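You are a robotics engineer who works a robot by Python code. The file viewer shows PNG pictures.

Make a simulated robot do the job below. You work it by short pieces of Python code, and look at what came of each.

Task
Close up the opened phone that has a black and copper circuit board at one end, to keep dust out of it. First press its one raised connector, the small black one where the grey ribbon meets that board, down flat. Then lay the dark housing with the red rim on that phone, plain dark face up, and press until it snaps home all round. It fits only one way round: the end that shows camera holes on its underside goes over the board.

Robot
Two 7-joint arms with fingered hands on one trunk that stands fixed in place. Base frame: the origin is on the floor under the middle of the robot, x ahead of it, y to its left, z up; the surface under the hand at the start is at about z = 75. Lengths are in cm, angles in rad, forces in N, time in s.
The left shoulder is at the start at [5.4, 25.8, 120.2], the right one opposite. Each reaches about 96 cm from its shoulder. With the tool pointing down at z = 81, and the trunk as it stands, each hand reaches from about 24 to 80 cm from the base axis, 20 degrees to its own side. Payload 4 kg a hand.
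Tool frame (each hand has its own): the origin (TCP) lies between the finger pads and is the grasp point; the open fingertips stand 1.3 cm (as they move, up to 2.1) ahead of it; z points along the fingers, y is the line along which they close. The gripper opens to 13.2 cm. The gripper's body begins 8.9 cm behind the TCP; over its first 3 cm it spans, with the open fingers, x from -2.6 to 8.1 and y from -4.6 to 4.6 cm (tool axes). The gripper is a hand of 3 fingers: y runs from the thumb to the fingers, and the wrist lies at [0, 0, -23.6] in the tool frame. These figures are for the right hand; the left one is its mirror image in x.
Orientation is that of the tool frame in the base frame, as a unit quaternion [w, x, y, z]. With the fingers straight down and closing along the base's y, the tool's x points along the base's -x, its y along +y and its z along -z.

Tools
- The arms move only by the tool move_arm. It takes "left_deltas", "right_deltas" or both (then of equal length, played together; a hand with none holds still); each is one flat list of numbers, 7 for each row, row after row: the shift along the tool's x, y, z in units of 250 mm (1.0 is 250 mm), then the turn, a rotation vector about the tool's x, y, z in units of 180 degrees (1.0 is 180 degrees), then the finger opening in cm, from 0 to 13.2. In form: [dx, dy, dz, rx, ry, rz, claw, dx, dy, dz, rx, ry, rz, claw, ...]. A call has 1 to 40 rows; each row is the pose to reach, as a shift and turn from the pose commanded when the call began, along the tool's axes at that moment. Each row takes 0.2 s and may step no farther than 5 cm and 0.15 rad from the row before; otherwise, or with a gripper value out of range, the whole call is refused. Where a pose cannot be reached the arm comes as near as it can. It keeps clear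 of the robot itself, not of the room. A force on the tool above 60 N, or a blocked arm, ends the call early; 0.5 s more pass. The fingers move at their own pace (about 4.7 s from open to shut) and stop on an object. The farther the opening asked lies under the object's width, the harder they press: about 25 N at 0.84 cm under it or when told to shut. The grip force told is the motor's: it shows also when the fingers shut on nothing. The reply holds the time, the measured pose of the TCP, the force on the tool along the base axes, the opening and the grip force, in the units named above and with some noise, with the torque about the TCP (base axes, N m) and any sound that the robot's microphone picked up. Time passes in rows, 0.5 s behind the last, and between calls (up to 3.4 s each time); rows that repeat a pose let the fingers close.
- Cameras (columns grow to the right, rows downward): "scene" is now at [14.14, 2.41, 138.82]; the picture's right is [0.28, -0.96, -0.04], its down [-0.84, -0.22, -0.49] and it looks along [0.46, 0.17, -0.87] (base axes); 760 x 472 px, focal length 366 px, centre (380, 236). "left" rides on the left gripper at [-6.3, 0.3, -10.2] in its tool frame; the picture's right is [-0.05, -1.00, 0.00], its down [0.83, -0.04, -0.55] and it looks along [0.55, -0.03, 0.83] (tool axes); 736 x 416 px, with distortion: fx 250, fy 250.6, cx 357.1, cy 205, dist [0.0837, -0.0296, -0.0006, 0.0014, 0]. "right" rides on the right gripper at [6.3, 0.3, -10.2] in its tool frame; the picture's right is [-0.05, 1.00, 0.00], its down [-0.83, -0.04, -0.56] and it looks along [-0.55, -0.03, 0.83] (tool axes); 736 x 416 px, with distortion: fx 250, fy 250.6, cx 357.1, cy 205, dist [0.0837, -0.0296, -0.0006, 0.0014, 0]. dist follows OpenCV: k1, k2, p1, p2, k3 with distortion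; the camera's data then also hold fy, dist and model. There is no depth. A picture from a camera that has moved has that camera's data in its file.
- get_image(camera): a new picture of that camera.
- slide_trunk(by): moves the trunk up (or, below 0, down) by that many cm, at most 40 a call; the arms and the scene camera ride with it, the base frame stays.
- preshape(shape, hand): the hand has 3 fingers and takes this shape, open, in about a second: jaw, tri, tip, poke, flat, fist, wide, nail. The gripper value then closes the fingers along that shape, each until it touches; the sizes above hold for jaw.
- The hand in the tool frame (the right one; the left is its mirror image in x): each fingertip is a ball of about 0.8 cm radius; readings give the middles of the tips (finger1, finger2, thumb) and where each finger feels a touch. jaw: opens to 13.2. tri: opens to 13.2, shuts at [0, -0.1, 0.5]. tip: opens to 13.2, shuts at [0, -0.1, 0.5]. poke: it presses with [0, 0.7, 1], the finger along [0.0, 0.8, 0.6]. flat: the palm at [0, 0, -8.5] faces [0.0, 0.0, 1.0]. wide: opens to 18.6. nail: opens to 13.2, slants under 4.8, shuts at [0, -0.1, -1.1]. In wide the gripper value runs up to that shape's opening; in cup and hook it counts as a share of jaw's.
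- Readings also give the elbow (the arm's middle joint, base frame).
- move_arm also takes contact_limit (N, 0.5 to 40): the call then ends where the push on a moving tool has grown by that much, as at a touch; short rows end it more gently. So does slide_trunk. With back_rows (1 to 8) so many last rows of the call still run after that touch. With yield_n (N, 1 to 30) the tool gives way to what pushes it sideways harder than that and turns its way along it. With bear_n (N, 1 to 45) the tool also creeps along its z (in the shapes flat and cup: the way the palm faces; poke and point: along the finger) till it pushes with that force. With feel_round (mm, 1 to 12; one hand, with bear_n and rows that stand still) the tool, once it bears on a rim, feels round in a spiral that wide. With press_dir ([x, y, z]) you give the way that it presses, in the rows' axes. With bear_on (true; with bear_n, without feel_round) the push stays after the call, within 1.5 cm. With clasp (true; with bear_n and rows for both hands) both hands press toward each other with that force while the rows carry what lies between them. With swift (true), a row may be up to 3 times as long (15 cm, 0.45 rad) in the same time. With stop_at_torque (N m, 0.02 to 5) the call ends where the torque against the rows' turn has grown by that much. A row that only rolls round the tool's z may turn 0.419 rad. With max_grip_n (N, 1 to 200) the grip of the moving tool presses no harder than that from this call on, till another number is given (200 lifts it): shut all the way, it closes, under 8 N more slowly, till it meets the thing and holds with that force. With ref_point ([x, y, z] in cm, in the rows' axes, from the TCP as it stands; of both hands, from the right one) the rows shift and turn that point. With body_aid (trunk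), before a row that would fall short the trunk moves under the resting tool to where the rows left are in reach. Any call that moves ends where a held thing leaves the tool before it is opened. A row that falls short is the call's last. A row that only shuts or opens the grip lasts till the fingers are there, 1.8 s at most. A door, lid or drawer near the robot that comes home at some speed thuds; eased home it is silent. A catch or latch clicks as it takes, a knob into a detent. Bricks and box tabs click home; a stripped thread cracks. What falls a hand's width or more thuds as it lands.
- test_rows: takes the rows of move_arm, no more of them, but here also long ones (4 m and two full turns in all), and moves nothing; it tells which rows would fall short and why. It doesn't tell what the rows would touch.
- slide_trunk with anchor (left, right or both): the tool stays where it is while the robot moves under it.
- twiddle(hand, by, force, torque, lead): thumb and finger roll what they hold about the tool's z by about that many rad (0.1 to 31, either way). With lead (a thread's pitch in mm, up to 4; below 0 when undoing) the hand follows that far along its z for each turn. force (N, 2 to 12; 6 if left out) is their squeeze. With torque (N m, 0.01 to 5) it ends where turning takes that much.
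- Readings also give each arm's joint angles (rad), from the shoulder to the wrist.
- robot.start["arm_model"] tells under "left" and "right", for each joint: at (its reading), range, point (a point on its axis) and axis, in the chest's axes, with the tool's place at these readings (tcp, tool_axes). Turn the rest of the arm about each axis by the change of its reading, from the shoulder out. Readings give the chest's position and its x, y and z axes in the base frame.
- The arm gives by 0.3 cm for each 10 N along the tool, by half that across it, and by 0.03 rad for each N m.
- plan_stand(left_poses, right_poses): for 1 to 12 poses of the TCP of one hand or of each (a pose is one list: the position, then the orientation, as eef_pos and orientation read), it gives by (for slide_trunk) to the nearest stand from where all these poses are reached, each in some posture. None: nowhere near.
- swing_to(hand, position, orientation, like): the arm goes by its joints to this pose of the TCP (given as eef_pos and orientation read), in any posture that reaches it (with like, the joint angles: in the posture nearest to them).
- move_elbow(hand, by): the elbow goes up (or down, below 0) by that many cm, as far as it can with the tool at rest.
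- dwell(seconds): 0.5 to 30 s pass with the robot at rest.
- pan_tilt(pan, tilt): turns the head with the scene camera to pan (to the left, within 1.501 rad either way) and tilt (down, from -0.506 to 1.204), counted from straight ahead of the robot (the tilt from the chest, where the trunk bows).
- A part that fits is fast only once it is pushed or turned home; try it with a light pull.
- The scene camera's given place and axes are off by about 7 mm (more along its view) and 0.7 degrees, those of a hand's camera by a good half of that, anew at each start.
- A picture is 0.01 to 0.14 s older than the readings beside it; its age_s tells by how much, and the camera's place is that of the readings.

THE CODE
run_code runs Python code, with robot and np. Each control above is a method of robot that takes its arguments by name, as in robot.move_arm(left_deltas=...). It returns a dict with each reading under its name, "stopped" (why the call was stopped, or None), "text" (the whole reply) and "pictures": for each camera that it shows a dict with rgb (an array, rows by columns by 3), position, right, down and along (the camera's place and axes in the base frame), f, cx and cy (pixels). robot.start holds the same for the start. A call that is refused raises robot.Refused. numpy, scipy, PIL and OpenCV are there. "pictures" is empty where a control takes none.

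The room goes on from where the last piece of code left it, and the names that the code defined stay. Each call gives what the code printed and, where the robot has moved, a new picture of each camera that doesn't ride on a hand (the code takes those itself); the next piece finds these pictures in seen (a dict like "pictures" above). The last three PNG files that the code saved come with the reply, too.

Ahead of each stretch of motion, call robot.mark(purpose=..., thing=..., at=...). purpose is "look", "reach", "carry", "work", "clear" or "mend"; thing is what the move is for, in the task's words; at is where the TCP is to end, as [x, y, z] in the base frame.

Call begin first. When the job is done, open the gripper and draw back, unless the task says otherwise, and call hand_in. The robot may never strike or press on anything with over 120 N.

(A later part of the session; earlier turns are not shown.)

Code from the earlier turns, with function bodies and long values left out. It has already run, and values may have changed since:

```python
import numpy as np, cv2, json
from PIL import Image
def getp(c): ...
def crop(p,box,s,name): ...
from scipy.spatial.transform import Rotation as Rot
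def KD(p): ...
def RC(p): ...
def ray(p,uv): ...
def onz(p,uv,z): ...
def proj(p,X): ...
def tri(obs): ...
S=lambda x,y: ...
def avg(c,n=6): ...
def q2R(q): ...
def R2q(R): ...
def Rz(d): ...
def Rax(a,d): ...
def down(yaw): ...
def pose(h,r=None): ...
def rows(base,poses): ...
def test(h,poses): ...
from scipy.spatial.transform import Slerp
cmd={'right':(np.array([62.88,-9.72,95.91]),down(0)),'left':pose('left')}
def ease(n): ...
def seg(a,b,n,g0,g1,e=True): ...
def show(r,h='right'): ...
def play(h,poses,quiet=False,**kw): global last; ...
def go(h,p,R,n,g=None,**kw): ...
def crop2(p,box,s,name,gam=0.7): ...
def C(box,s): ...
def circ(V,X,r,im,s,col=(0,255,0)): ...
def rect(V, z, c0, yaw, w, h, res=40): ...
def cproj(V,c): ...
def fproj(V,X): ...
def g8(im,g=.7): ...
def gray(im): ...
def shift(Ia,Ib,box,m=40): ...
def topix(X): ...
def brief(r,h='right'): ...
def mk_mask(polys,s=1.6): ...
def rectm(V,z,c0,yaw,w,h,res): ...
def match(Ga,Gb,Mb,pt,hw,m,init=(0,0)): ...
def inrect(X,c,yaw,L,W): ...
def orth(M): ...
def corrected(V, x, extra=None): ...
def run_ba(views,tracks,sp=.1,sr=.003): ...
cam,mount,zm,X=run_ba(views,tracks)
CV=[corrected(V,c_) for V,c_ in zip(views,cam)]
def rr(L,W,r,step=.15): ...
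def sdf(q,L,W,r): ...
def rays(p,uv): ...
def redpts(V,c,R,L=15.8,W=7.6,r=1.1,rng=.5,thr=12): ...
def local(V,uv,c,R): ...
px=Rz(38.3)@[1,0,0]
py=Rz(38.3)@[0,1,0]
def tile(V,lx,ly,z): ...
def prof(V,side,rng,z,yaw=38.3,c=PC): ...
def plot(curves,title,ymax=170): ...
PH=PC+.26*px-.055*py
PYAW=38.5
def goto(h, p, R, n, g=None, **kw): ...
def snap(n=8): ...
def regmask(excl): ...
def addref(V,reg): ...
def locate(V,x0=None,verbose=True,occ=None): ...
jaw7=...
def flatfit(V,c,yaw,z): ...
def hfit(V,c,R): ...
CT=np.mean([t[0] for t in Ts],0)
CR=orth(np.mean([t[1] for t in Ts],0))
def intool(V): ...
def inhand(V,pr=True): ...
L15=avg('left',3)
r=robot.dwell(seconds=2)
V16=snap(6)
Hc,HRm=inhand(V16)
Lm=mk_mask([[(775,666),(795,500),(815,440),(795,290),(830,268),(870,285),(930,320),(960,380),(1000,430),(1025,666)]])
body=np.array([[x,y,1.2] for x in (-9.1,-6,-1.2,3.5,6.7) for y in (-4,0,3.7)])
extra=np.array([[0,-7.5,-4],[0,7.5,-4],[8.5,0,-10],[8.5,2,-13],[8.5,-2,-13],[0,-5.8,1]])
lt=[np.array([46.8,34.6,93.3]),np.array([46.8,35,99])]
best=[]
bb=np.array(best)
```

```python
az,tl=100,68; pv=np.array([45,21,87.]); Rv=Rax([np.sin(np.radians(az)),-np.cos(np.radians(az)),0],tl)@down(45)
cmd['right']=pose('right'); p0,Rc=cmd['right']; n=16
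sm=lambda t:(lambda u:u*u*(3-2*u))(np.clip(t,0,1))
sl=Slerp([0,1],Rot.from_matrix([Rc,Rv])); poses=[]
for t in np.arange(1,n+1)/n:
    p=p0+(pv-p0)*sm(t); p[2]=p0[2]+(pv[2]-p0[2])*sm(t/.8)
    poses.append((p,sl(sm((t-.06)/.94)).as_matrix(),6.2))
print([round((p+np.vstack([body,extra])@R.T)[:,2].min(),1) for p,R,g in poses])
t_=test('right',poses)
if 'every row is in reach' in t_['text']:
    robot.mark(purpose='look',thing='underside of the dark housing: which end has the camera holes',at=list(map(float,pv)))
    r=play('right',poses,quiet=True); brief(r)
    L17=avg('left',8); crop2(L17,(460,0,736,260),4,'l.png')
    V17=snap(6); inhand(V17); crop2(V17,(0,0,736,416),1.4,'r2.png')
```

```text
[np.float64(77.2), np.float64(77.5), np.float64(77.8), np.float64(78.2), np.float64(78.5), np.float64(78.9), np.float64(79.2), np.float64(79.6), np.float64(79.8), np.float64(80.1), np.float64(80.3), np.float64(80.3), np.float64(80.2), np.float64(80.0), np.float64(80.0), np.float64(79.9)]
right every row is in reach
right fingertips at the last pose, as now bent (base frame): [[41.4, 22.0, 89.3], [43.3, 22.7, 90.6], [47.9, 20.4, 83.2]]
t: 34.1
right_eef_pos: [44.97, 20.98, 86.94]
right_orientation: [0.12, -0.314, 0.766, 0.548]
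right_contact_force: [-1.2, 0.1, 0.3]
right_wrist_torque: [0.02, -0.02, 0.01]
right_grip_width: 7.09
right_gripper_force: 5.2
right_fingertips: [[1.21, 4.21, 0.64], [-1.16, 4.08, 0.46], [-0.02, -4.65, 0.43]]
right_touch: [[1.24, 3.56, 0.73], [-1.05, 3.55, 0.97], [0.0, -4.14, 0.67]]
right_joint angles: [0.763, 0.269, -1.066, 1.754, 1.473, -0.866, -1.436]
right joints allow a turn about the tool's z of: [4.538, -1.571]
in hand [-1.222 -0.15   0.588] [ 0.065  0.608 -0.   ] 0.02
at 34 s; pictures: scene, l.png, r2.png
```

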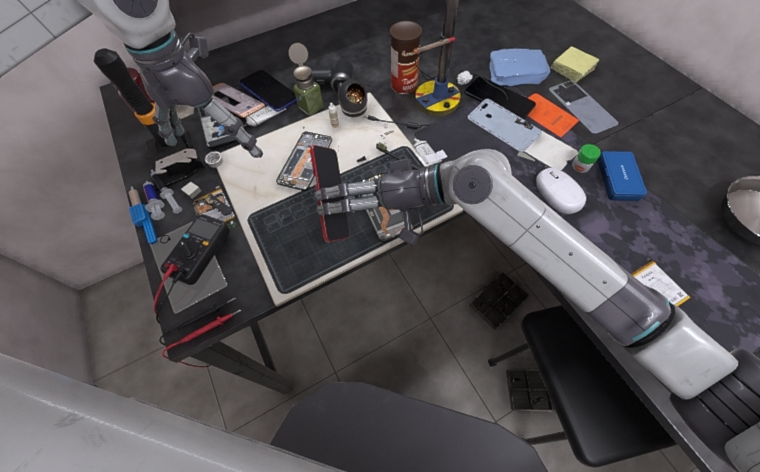

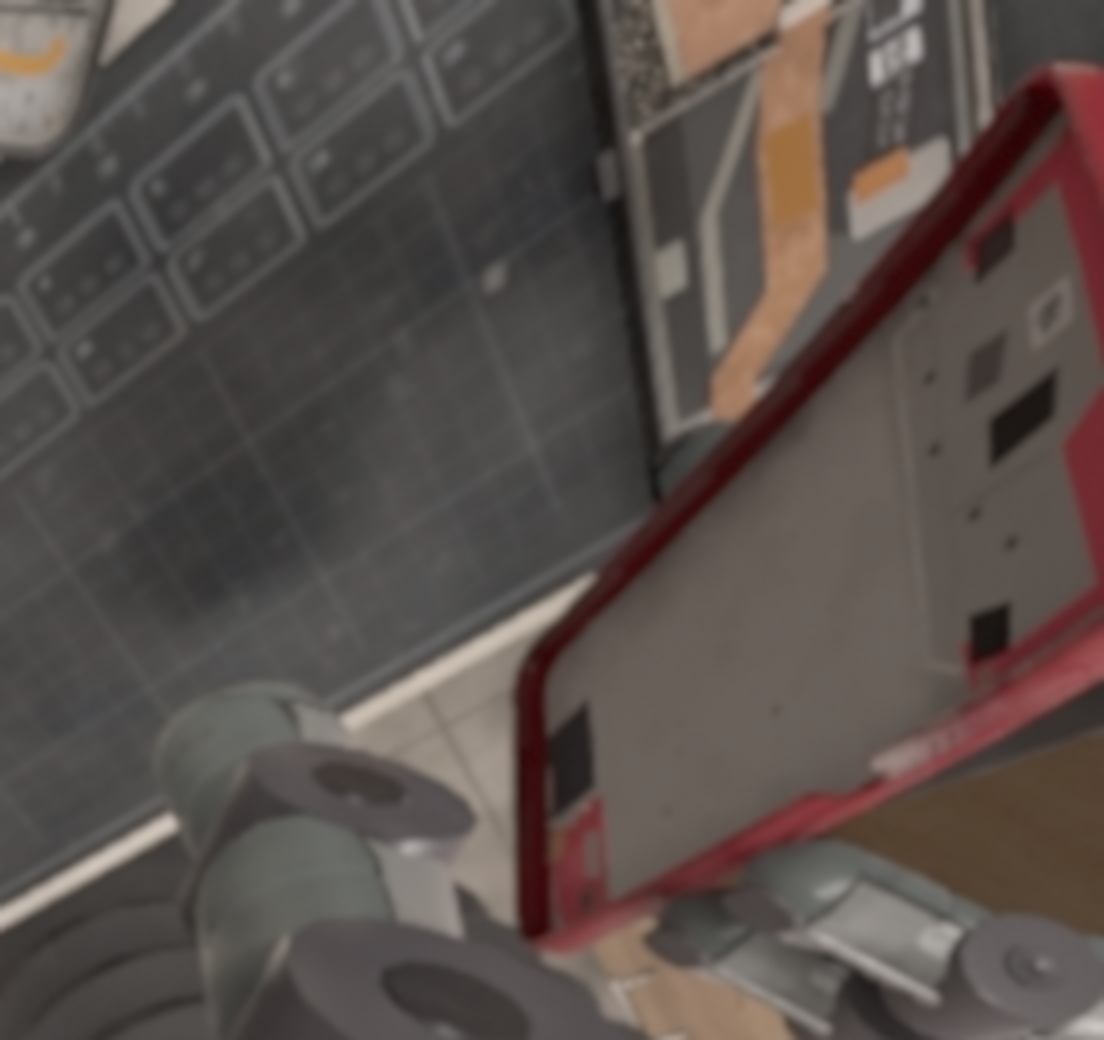

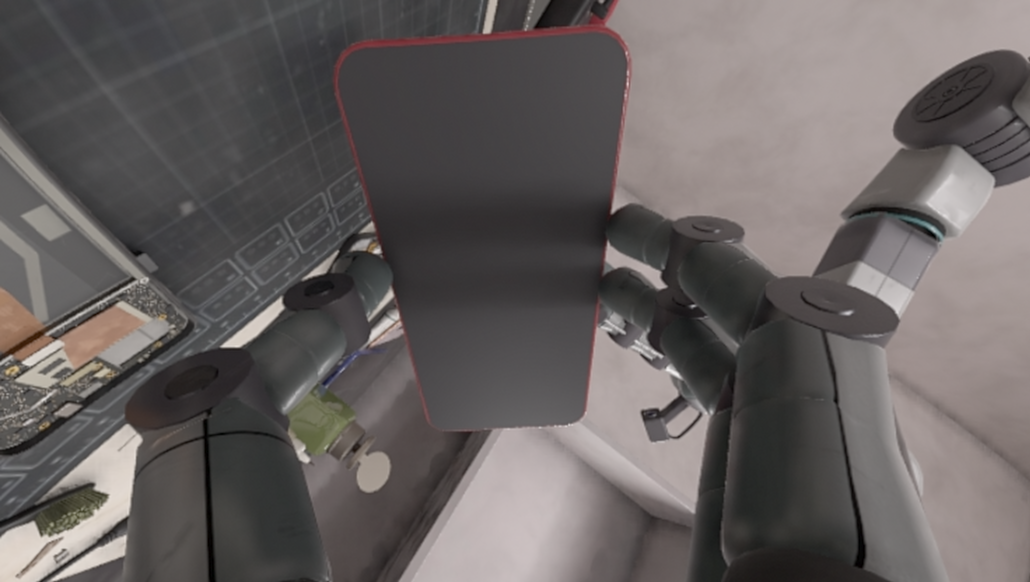

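```python
p_,R_=pose('right'); cW=p_+R_@Hc; RW=R_@HRm
res=70; uu,vv=np.meshgrid((np.arange(700)-350)/res,(np.arange(1260)-630)/res)
Xl=np.stack([-vv,uu,np.full_like(uu,-.15)],-1).reshape(-1,3)
m=fproj(L17,cW+Xl@RW.T).reshape(1260,700,2).astype(np.float32)
I=cv2.remap(L17['rgb'].astype(np.float32),m[...,0],m[...,1],cv2.INTER_CUBIC)
Image.fromarray(g8(I)).save('r.png')
crop2(avg('scene',4),(290,135,380,255),8,'s.png')
```

```text
at 34 s; pictures: r.png, s.png
```

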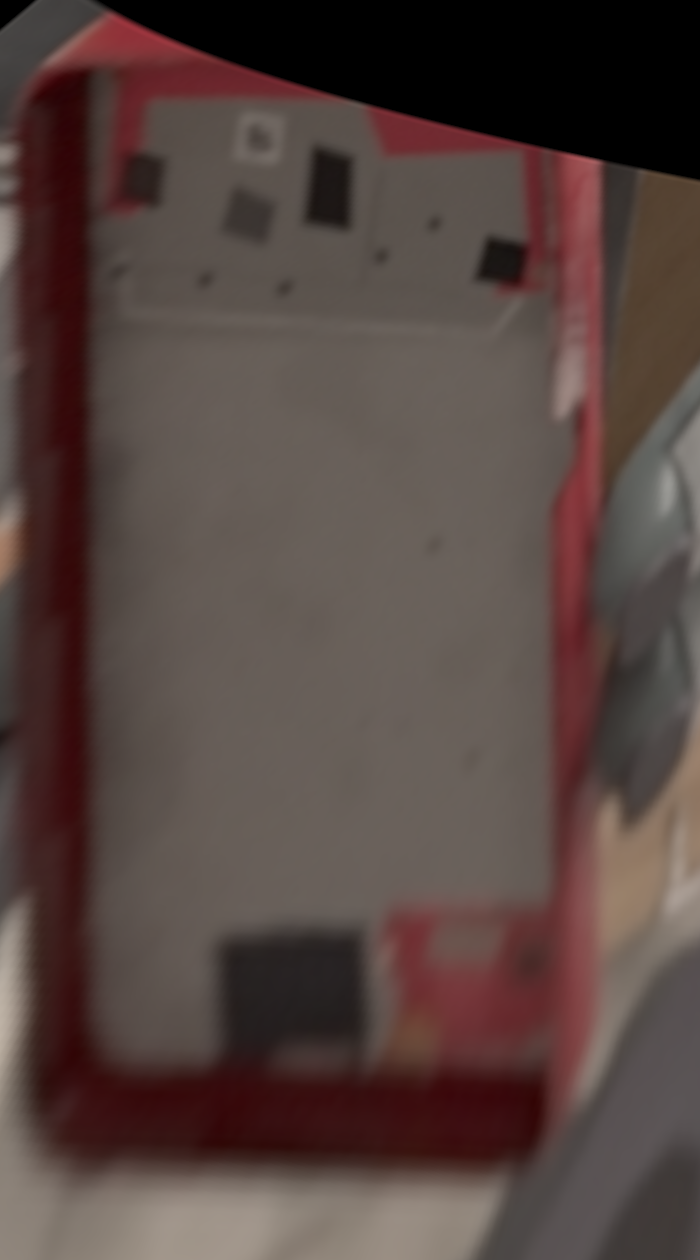

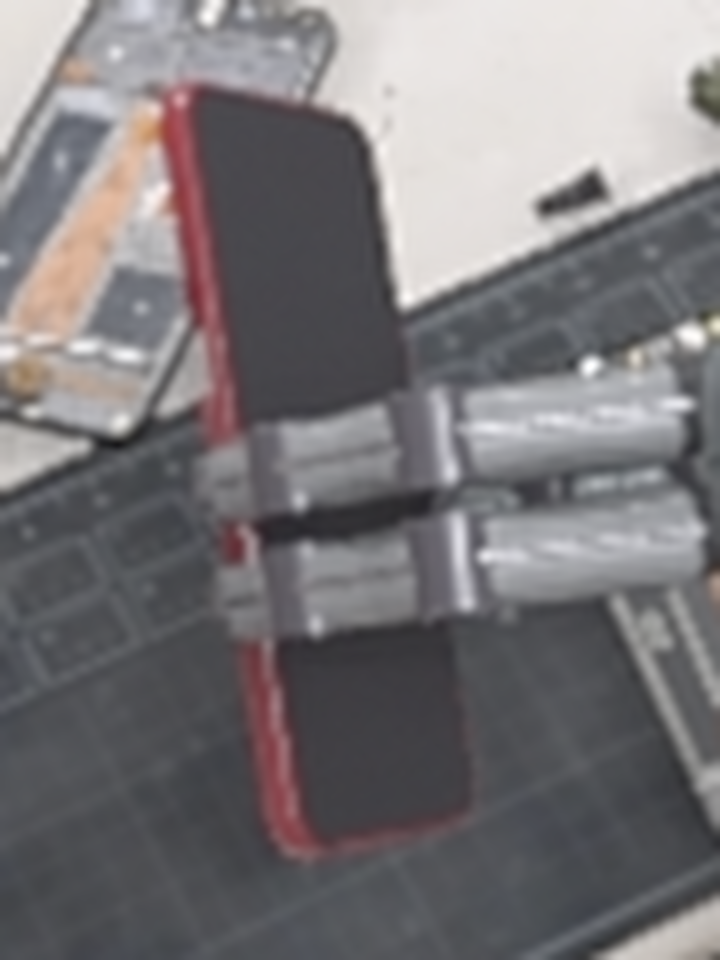

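```python
def toolfor(c,Rh,Hc,HRm):
    Rt=Rh@HRm.T; return c-Rt@Hc,Rt
pt_,Rt=toolfor(np.array([PH[0],PH[1],zm+2.5]),Rz(PYAW),Hc,HRm); print(pt_)
cmd['right']=pose('right'); p0,Rc=cmd['right']; n=17
sl=Slerp([0,1],Rot.from_matrix([Rc,Rt])); poses=[]
for t in np.arange(1,n+1)/n:
    p=p0+(pt_-p0)*sm(t/.92); p[2]=p0[2]+(pt_[2]-p0[2])*sm((t-.25)/.75)
    poses.append((p,sl(sm(t/.88)).as_matrix(),6.2))
print([float(round((p+np.vstack([body,extra])@R.T)[:,2].min(),1)) for p,R,g in poses])
t_=test('right',poses)
if 'every row is in reach' in t_['text']:
    robot.mark(purpose='carry',thing='dark housing with the red rim onto the opened phone',at=[float(pt_[0]),float(pt_[1]),77.7])
    r=play('right',poses,quiet=True); brief(r)
    V18=snap(8); V18['mask']=jaw7; crop2(V18,(0,0,736,416),1.8,'r2.png')
def where(V):
    Cv=locate(V); hc_,hR=inhand(V)
    Rt=RC(Cv).T@CR; pt=Cv['position']-Rt@CT      # tool pose in the map's frame
    c=pt+Rt@hc_; R=Rt@hR
    print('housing vs phone: along,across,top',(Rz(-PYAW)@(c-PH)).round(3),'rot deg',Rot.from_matrix(Rz(-PYAW)@R).as_rotvec(degrees=True).round(2),'tool map-reading',(pt-V['tcp'][0]).round(2))
    return dict(C=Cv,c=c,R=R,pt=pt,Rt=Rt,hc=hc_,hR=hR)
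w=where(V18)
```

```text
[51.641 14.76  79.31 ]
[79.9, 80.0, 80.2, 80.4, 80.6, 80.8, 80.8, 80.7, 80.5, 80.3, 80.1, 79.7, 79.4, 78.9, 78.5, 78.1, 77.9]
right every row is in reach
right fingertips at the last pose, as now bent (base frame): [[48.2, 17.4, 78.8], [50.1, 18.8, 78.9], [54.7, 11.1, 78.9]]
t: 37.7
right_eef_pos: [51.87, 14.77, 79.33]
right_orientation: [0.011, -0.333, 0.943, 0.008]
right_contact_force: [-0.3, 0.5, 0.2]
right_wrist_torque: [-0.04, -0.01, -0.01]
right_grip_width: 7.09
right_gripper_force: 5.3
right_fingertips: [[1.21, 4.21, 0.64], [-1.16, 4.08, 0.46], [-0.02, -4.65, 0.43]]
right_touch: [[1.19, 3.67, 0.77], [-1.08, 3.62, 0.95], [0.0, -4.13, 0.67]]
right_joint angles: [1.225, -0.047, -1.492, 1.374, 1.066, -1.541, -0.846]
right joints allow a turn about the tool's z of: [3.665, -2.094]
n 161 med 0.049 dx [ 0.     0.002  0.002 -0.025 -0.076 -0.137]
in hand [-1.217 -0.15   0.635] [-0.271  1.117  0.032] 0.009
housing vs phone: along,across,top [ 0.086 -0.203  2.647] rot deg [ 0.07 -0.44  0.29] tool map-reading [-0.04 -0.12  0.12]
at 38 s; pictures: scene, r2.png
```

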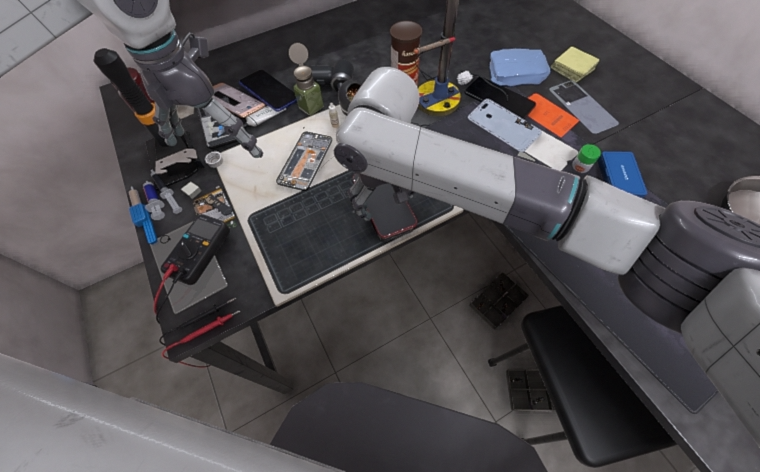

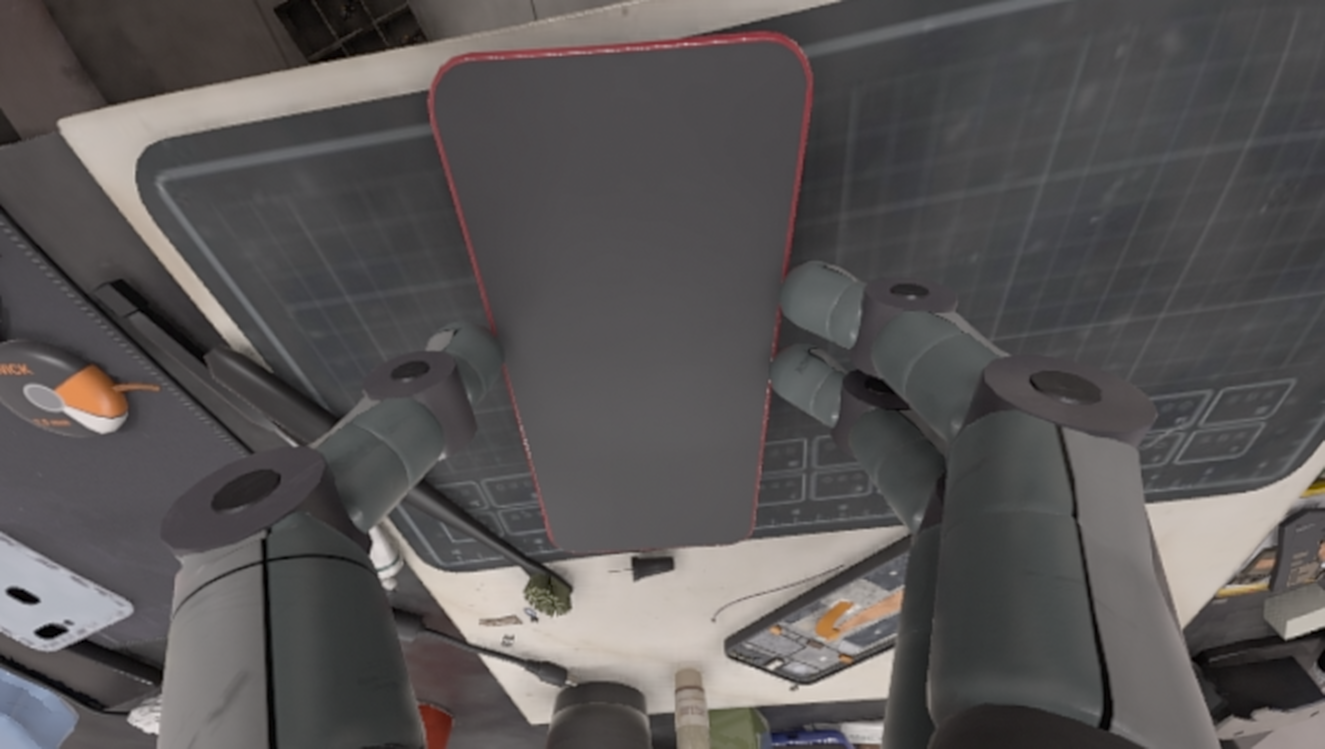

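```python
V16['mask']=jaw7; C16=locate(V16)
for cc,zz in ((PH-3.0*px+0.3*py,.26),(PH-6.5*px+0*py,.45)):
    Ia,_=rect(CV[5],zm+zz,cc,38.5,5,2.4,100); Ib,_=rect(C16,zm+zz,cc,38.5,5,2.4,100); print('phone shift (0.1 mm)',shift(Ia,Ib,(30,30,470,210),25))
def step_to(w,top,along=.025,across=0):
    pt,Rt=toolfor(PH+Rz(PYAW)@[along,across,top],Rz(PYAW),w['hc'],w['hR'])
    p0,Rc=cmd['right']
    return p0+(pt-w['pt']),Rt@w['Rt'].T@Rc
pn,Rn=step_to(w,1.45); print(pn-cmd['right'][0])
r=go('right',pn,Rn,4,quiet=True); brief(r)
V19=snap(8); V19['mask']=jaw7; crop2(V19,(0,0,736,416),1.8,'r2.png'); w=where(V19)
L19=avg('left',6); crop2(L19,(580,0,736,150),6,'l.png')
```

```text
n 184 med 0.041 dx [-0.    -0.    -0.001  0.132 -0.061  0.086]
phone shift (0.1 mm) (array([-1,  1]), 0.9957320690155029)
phone shift (0.1 mm) (array([0, 2]), 0.9770655035972595)
[-0.174  0.13  -1.188]
t: 38.8
right_eef_pos: [51.63, 14.97, 78.1]
right_orientation: [0.006, -0.329, 0.944, 0.008]
right_contact_force: [0.6, -0.2, -0.1]
right_wrist_torque: [0.0, 0.0, -0.03]
right_grip_width: 7.09
right_gripper_force: 5.5
right_fingertips: [[1.21, 4.21, 0.64], [-1.16, 4.08, 0.46], [-0.02, -4.65, 0.43]]
right_touch: [[1.17, 3.54, 0.78], [-1.08, 3.61, 0.94], [0.02, -4.08, 0.7]]
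right_joint angles: [1.211, -0.058, -1.503, 1.347, 1.061, -1.529, -0.846]
right joints allow a turn about the tool's z of: [3.665, -2.094]
n 160 med 0.048 dx [ 0.     0.001 -0.001 -0.027 -0.086  0.017]
in hand [-1.217 -0.132  0.643] [-1.026  1.197  0.051] 0.006
housing vs phone: along,across,top [-0.008  0.084  1.414] rot deg [-0.47  0.17 -0.18] tool map-reading [-0.04 -0.15  0.13]
at 39 s; pictures: scene, r2.png, l.png
```

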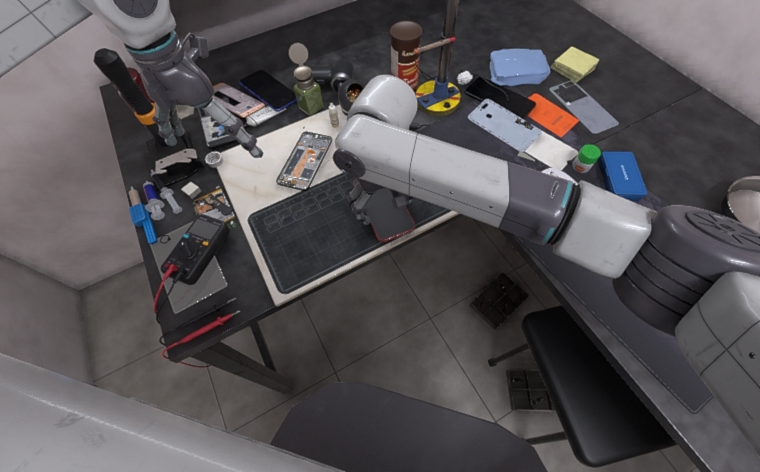

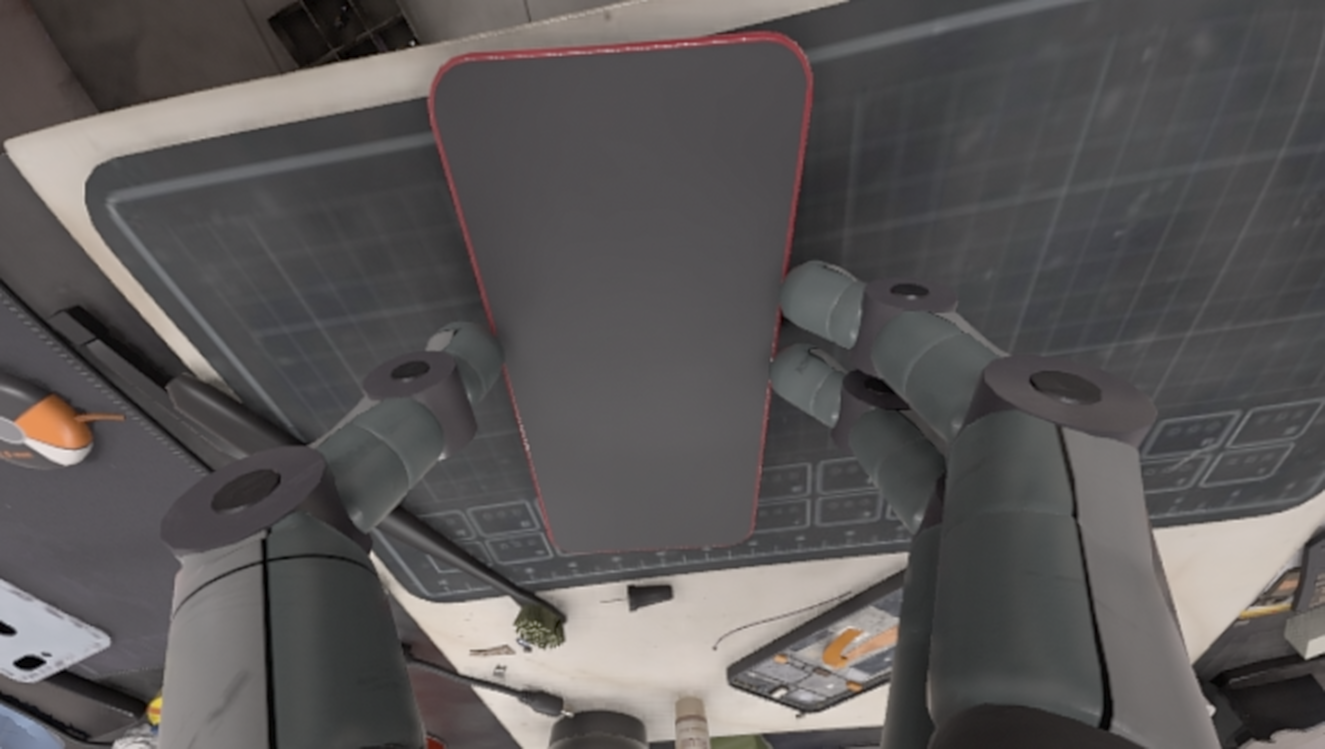

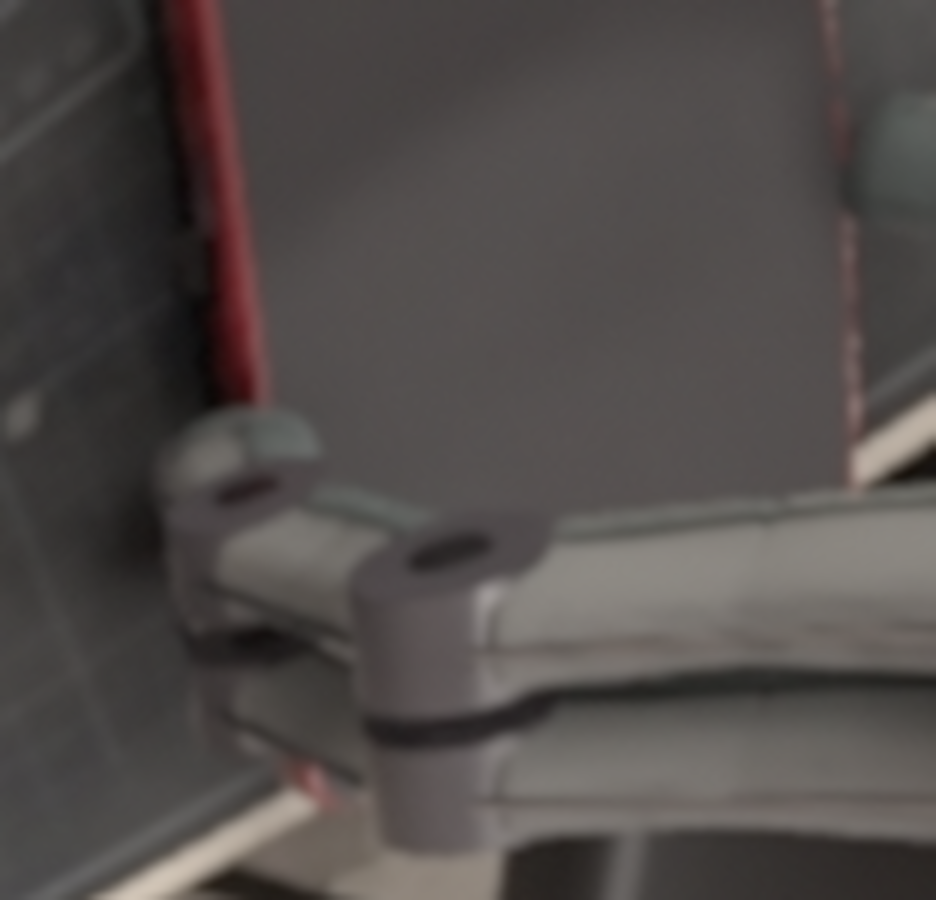

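```python
p0,Rc=cmd['right']; d=Rz(PYAW)@[.025,-.07,0]; Rn=Rz(.1)@Rc
poses=[(p0+d-[0,0,z],Rn,6.2) for z in (.05,.12,.2,.28,.36,.44,.52,.6,.68)]
r=play('right',poses,quiet=True,contact_limit=3); brief(r)
V20=snap(8); V20['mask']=jaw7; crop2(V20,(0,0,736,416),1.8,'r2.png'); w=where(V20)
L20=avg('left',6); crop2(L20,(580,0,736,150),6,'l.png')
crop2(avg('scene',6),(345,175,430,250),11,'s.png')
```

```text
t: 41.0
right_eef_pos: [51.57, 14.89, 77.52]
right_orientation: [0.006, -0.327, 0.945, 0.005]
right_contact_force: [0.2, -0.2, -0.6]
right_wrist_torque: [0.0, 0.02, 0.02]
right_grip_width: 7.09
right_gripper_force: 5.1
right_fingertips: [[1.21, 4.21, 0.64], [-1.16, 4.08, 0.46], [-0.02, -4.65, 0.43]]
right_touch: [[1.19, 3.57, 0.77], [-1.09, 3.71, 0.84], [0.07, -4.06, 0.71]]
right_joint angles: [1.204, -0.065, -1.51, 1.326, 1.058, -1.52, -0.855]
right joints allow a turn about the tool's z of: [3.665, -2.094]
n 176 med 0.048 dx [ 0.001  0.002 -0.     0.004 -0.027 -0.045]
in hand [-1.217 -0.13   0.634] [-1.078  0.841  0.054] 0.006
housing vs phone: along,across,top [0.047 0.021 0.717] rot deg [-0.75  0.06 -0.16] tool map-reading [ 0.1  -0.09  0.01]
at 41 s; pictures: scene, r2.png, l.png, s.png
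```

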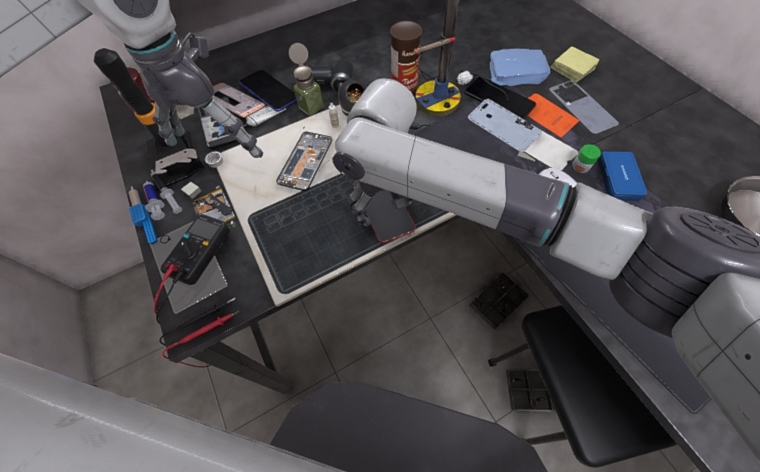

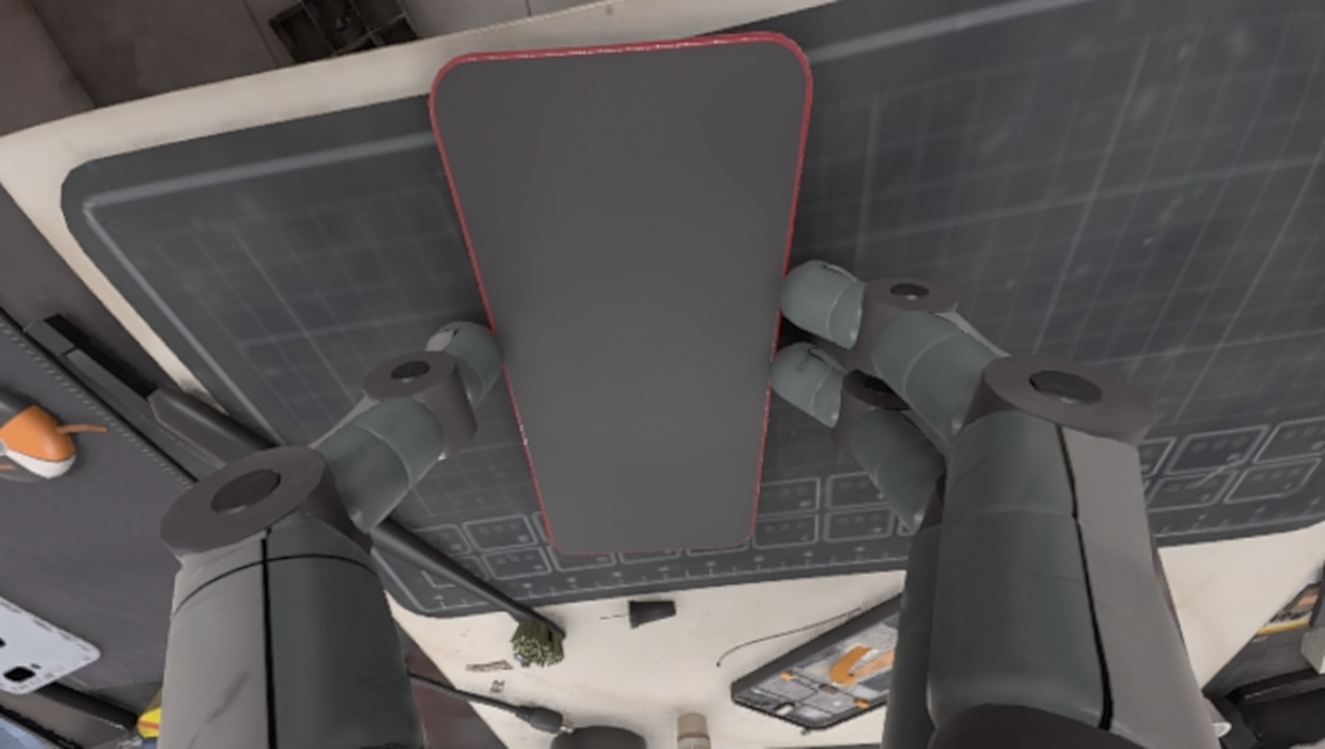

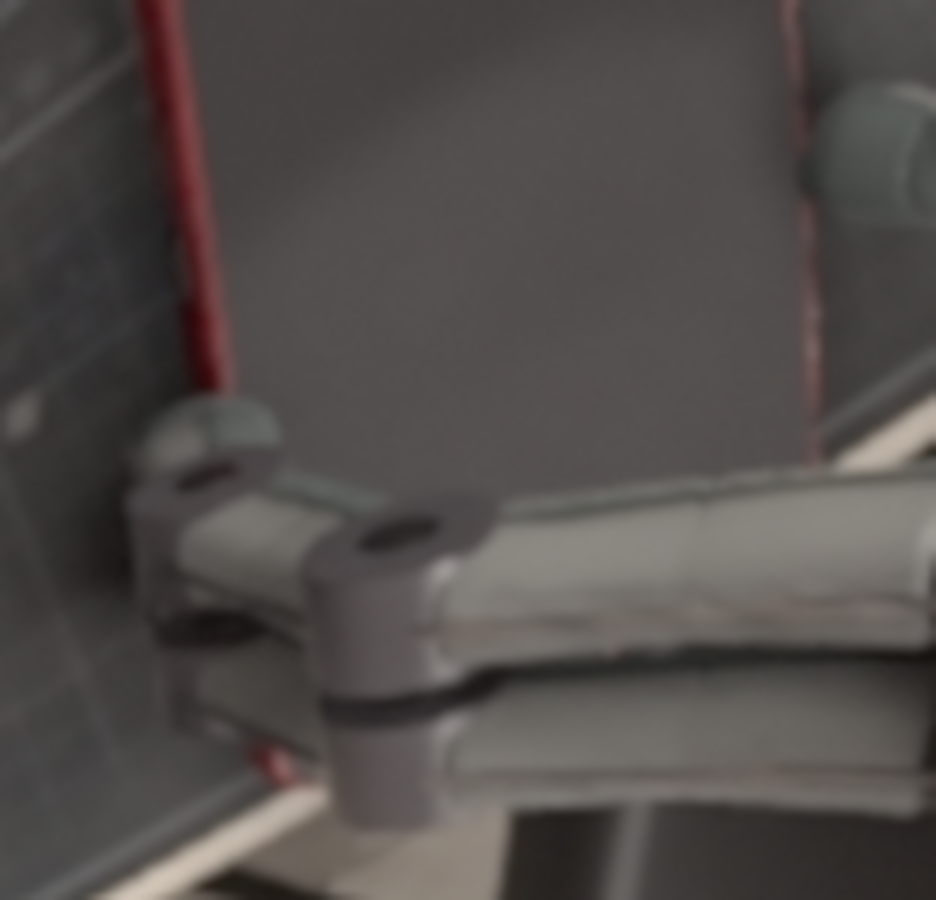

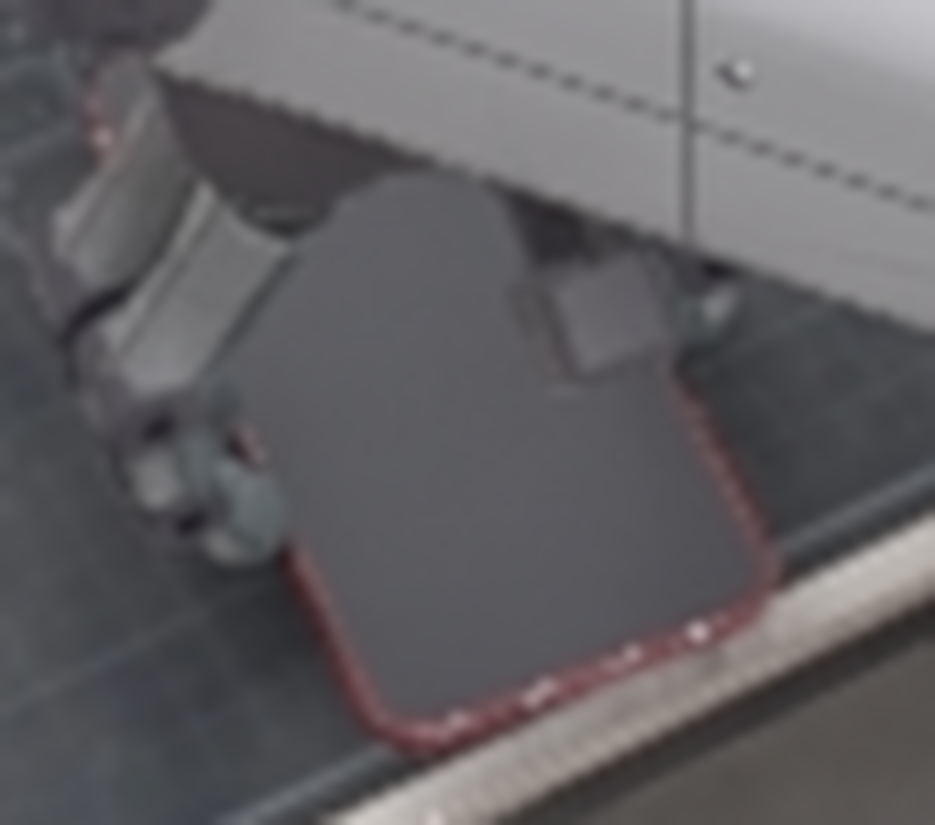

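```python
px=Rz(PYAW)@[1,0,0]; py=Rz(PYAW)@[0,1,0]
p0,Rc=cmd['right']; pm,Rm=pose('right')
Rpress=down(PYAW)@Rax([1,0,0],-1.0)@Rm.T@Rc
pcen=p0+1.2*px-0.08*py+[0,0,1.3]
robot.mark(purpose='reach',thing='face of the dark housing, to press it home',at=list(map(float,pm+pcen-p0)))
poses=[(p0,Rc,8.3)]*2+[(p0+[0,0,.4],Rc,8.3),(p0+[0,0,1.0],Rc,8.3),(p0+[0,0,1.4]+.1*px,Rc,8.3)]+seg((p0+[0,0,1.4]+.1*px,Rc),(pcen,Rpress),8,3.6,3.6)
r=play('right',poses,quiet=True); brief(r)
V21=snap(8); crop2(V21,(0,0,736,416),1.8,'r2.png')
L21=avg('left',8); crop2(L21,(580,0,736,150),6,'l.png')
S21=avg('scene',8); crop2(S21,(345,175,430,250),11,'s.png')
```

```text
t: 46.3
right_eef_pos: [52.53, 15.73, 78.8]
right_orientation: [-0.002, -0.331, 0.944, 0.008]
right_contact_force: [0.4, 0.4, 0.2]
right_wrist_torque: [0.0, 0.01, 0.02]
right_grip_width: 3.62
right_gripper_force: 0.0
right_fingertips: [[1.2, 2.64, 0.49], [-1.23, 2.57, 0.58], [-0.05, -2.66, 0.4]]
right_joint angles: [1.227, -0.098, -1.485, 1.272, 1.086, -1.534, -0.892]
right joints allow a turn about the tool's z of: [3.665, -2.094]
at 46 s; pictures: scene, r2.png, l.png, s.png
```

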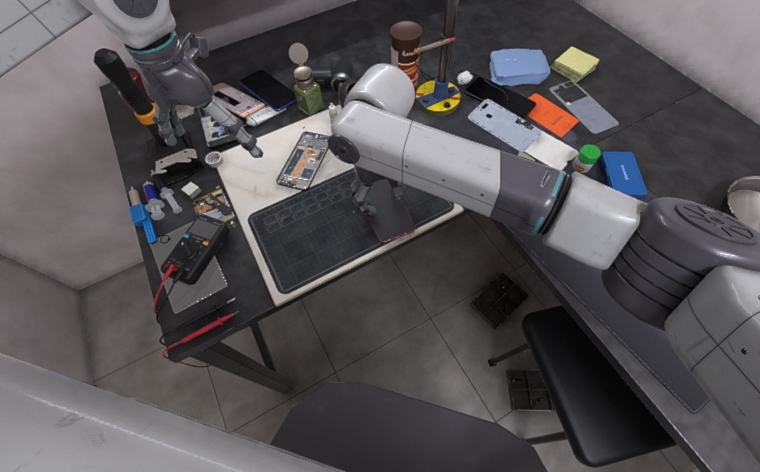

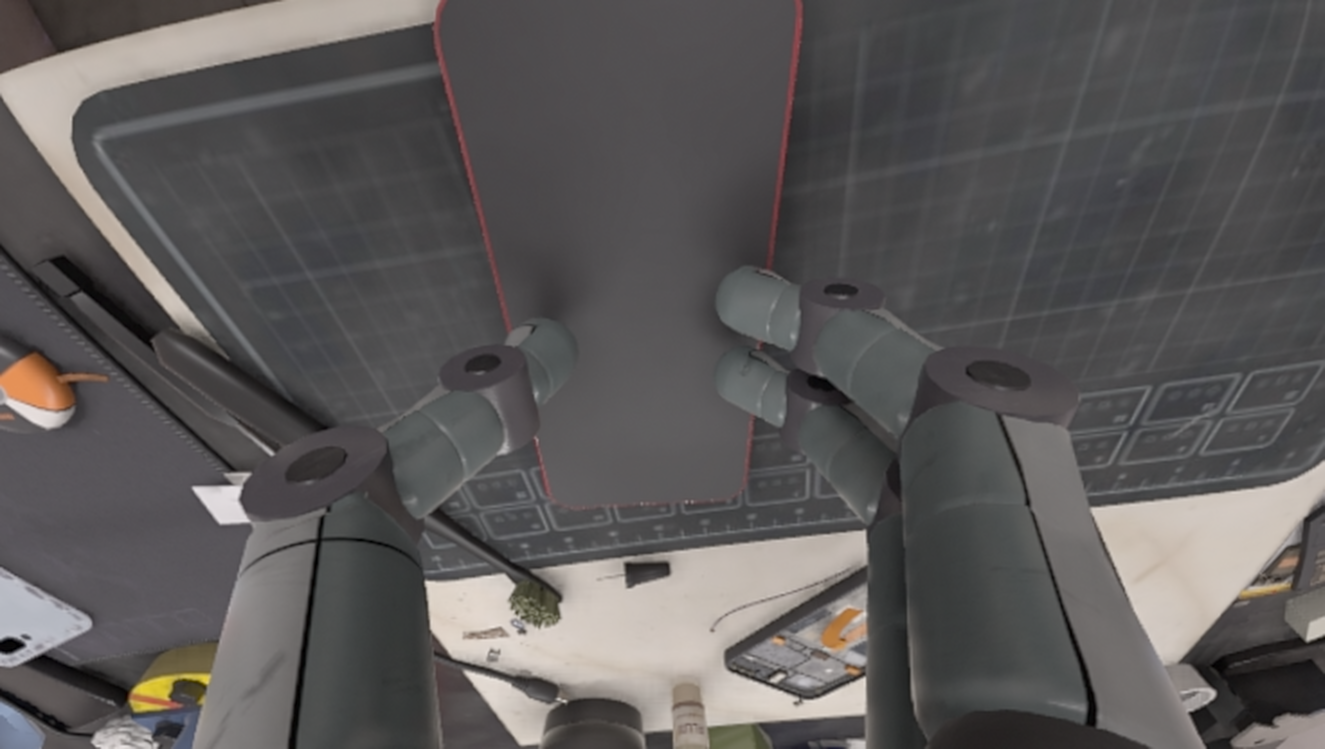

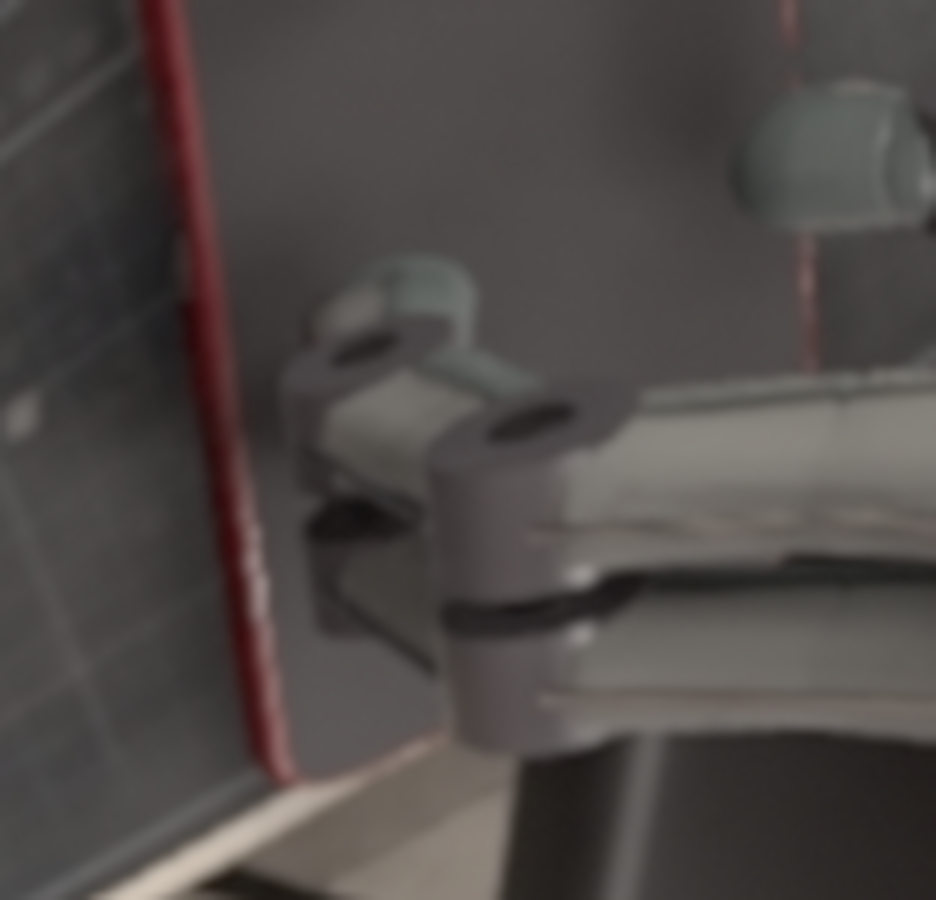

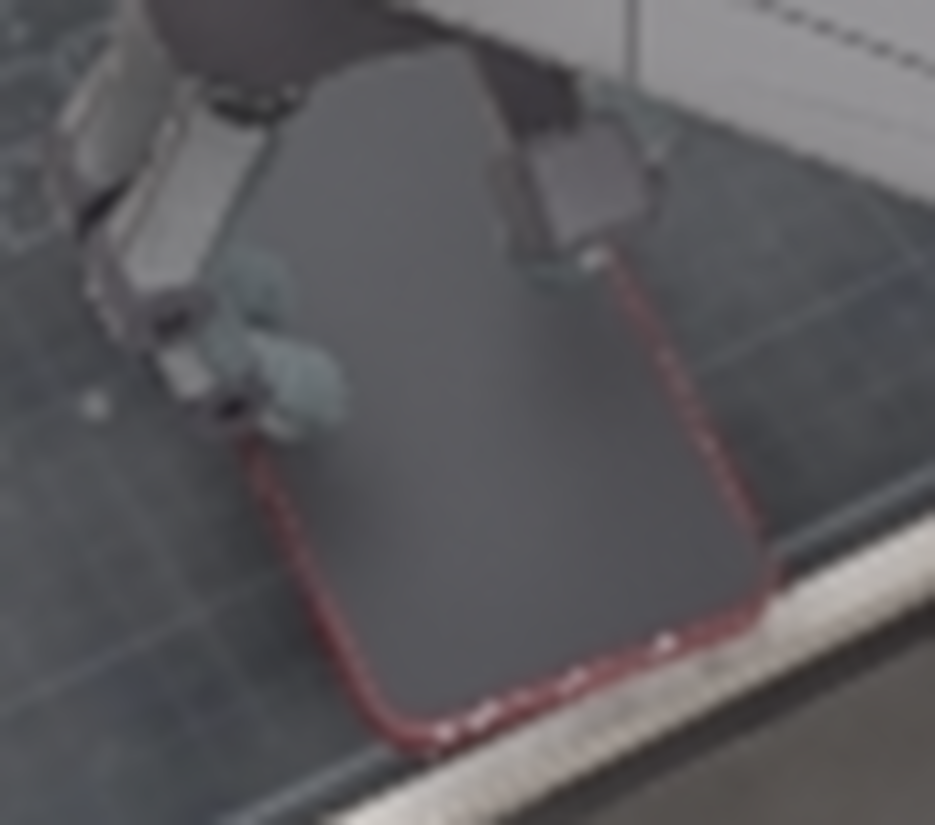

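```python
jaw3=mk_mask([[(185,749),(215,560),(232,480),(290,432),(385,420),(435,380),(450,350),(500,335),(530,312),(570,320),(585,360),(548,415),(540,450),(440,520),(450,749)],[(860,749),(862,530),(790,440),(715,400),(708,365),(730,340),(708,300),(730,258),(800,270),(885,282),(930,340),(1030,345),(1085,380),(1150,749)]],1.8)
def seat(V):
    V['mask']=jaw3; Cv=locate(V); c,R,sd=hfit(Cv,PH+[0,0,.72],Rz(PYAW))
    print('housing vs phone',(Rz(-PYAW)@(c-PH)).round(3),'rot',Rot.from_matrix(Rz(-PYAW)@R).as_rotvec(degrees=True).round(2),round(sd,3)); return Cv
C21=seat(V21)
p0,Rc=cmd['right']; pm,_=pose('right')
robot.mark(purpose='work',thing='dark housing: press its middle home',at=list(map(float,pm-[0,0,.7])))
poses=[(p0-[0,0,z],Rc,3.6) for z in (.3,.5,.65,.8,.95,1.1,1.25,1.35,1.45,1.45)]
r=play('right',poses,quiet=True,contact_limit=30); brief(r)
V22=snap(8); crop2(V22,(0,0,736,416),1.8,'r2.png'); C22=seat(V22)
L22=avg('left',8); crop2(L22,(580,0,736,150),6,'l.png')
S22=avg('scene',8)
```

```text
n 273 med 0.051 dx [-0.001  0.001 -0.001 -0.028  0.003  0.011]
housing vs phone [ 0.048 -0.003  0.68 ] rot [-0.19  0.08 -0.17] 0.005
t: 48.7
right_eef_pos: [52.67, 15.58, 78.19]
right_orientation: [-0.002, -0.331, 0.944, 0.004]
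right_contact_force: [-3.5, -2.5, 16.6]
right_wrist_torque: [-0.24, -0.17, -0.09]
right_grip_width: 3.67
right_gripper_force: 0.1
right_fingertips: [[1.2, 2.64, 0.49], [-1.23, 2.57, 0.58], [-0.05, -2.66, 0.4]]
right_touch: [-, [-1.17, 2.58, 1.39], [0.03, -2.94, 1.39]]
right_joint angles: [1.222, -0.115, -1.494, 1.237, 1.08, -1.527, -0.904]
right joints allow a turn about the tool's z of: [3.665, -2.094]
heard: snap
n 257 med 0.054 dx [ 0.     0.002  0.    -0.087 -0.039  0.084]
housing vs phone [0.074 0.028 0.706] rot [-0.12  0.08 -0.08] 0.005
at 49 s; pictures: scene, r2.png, l.png
```

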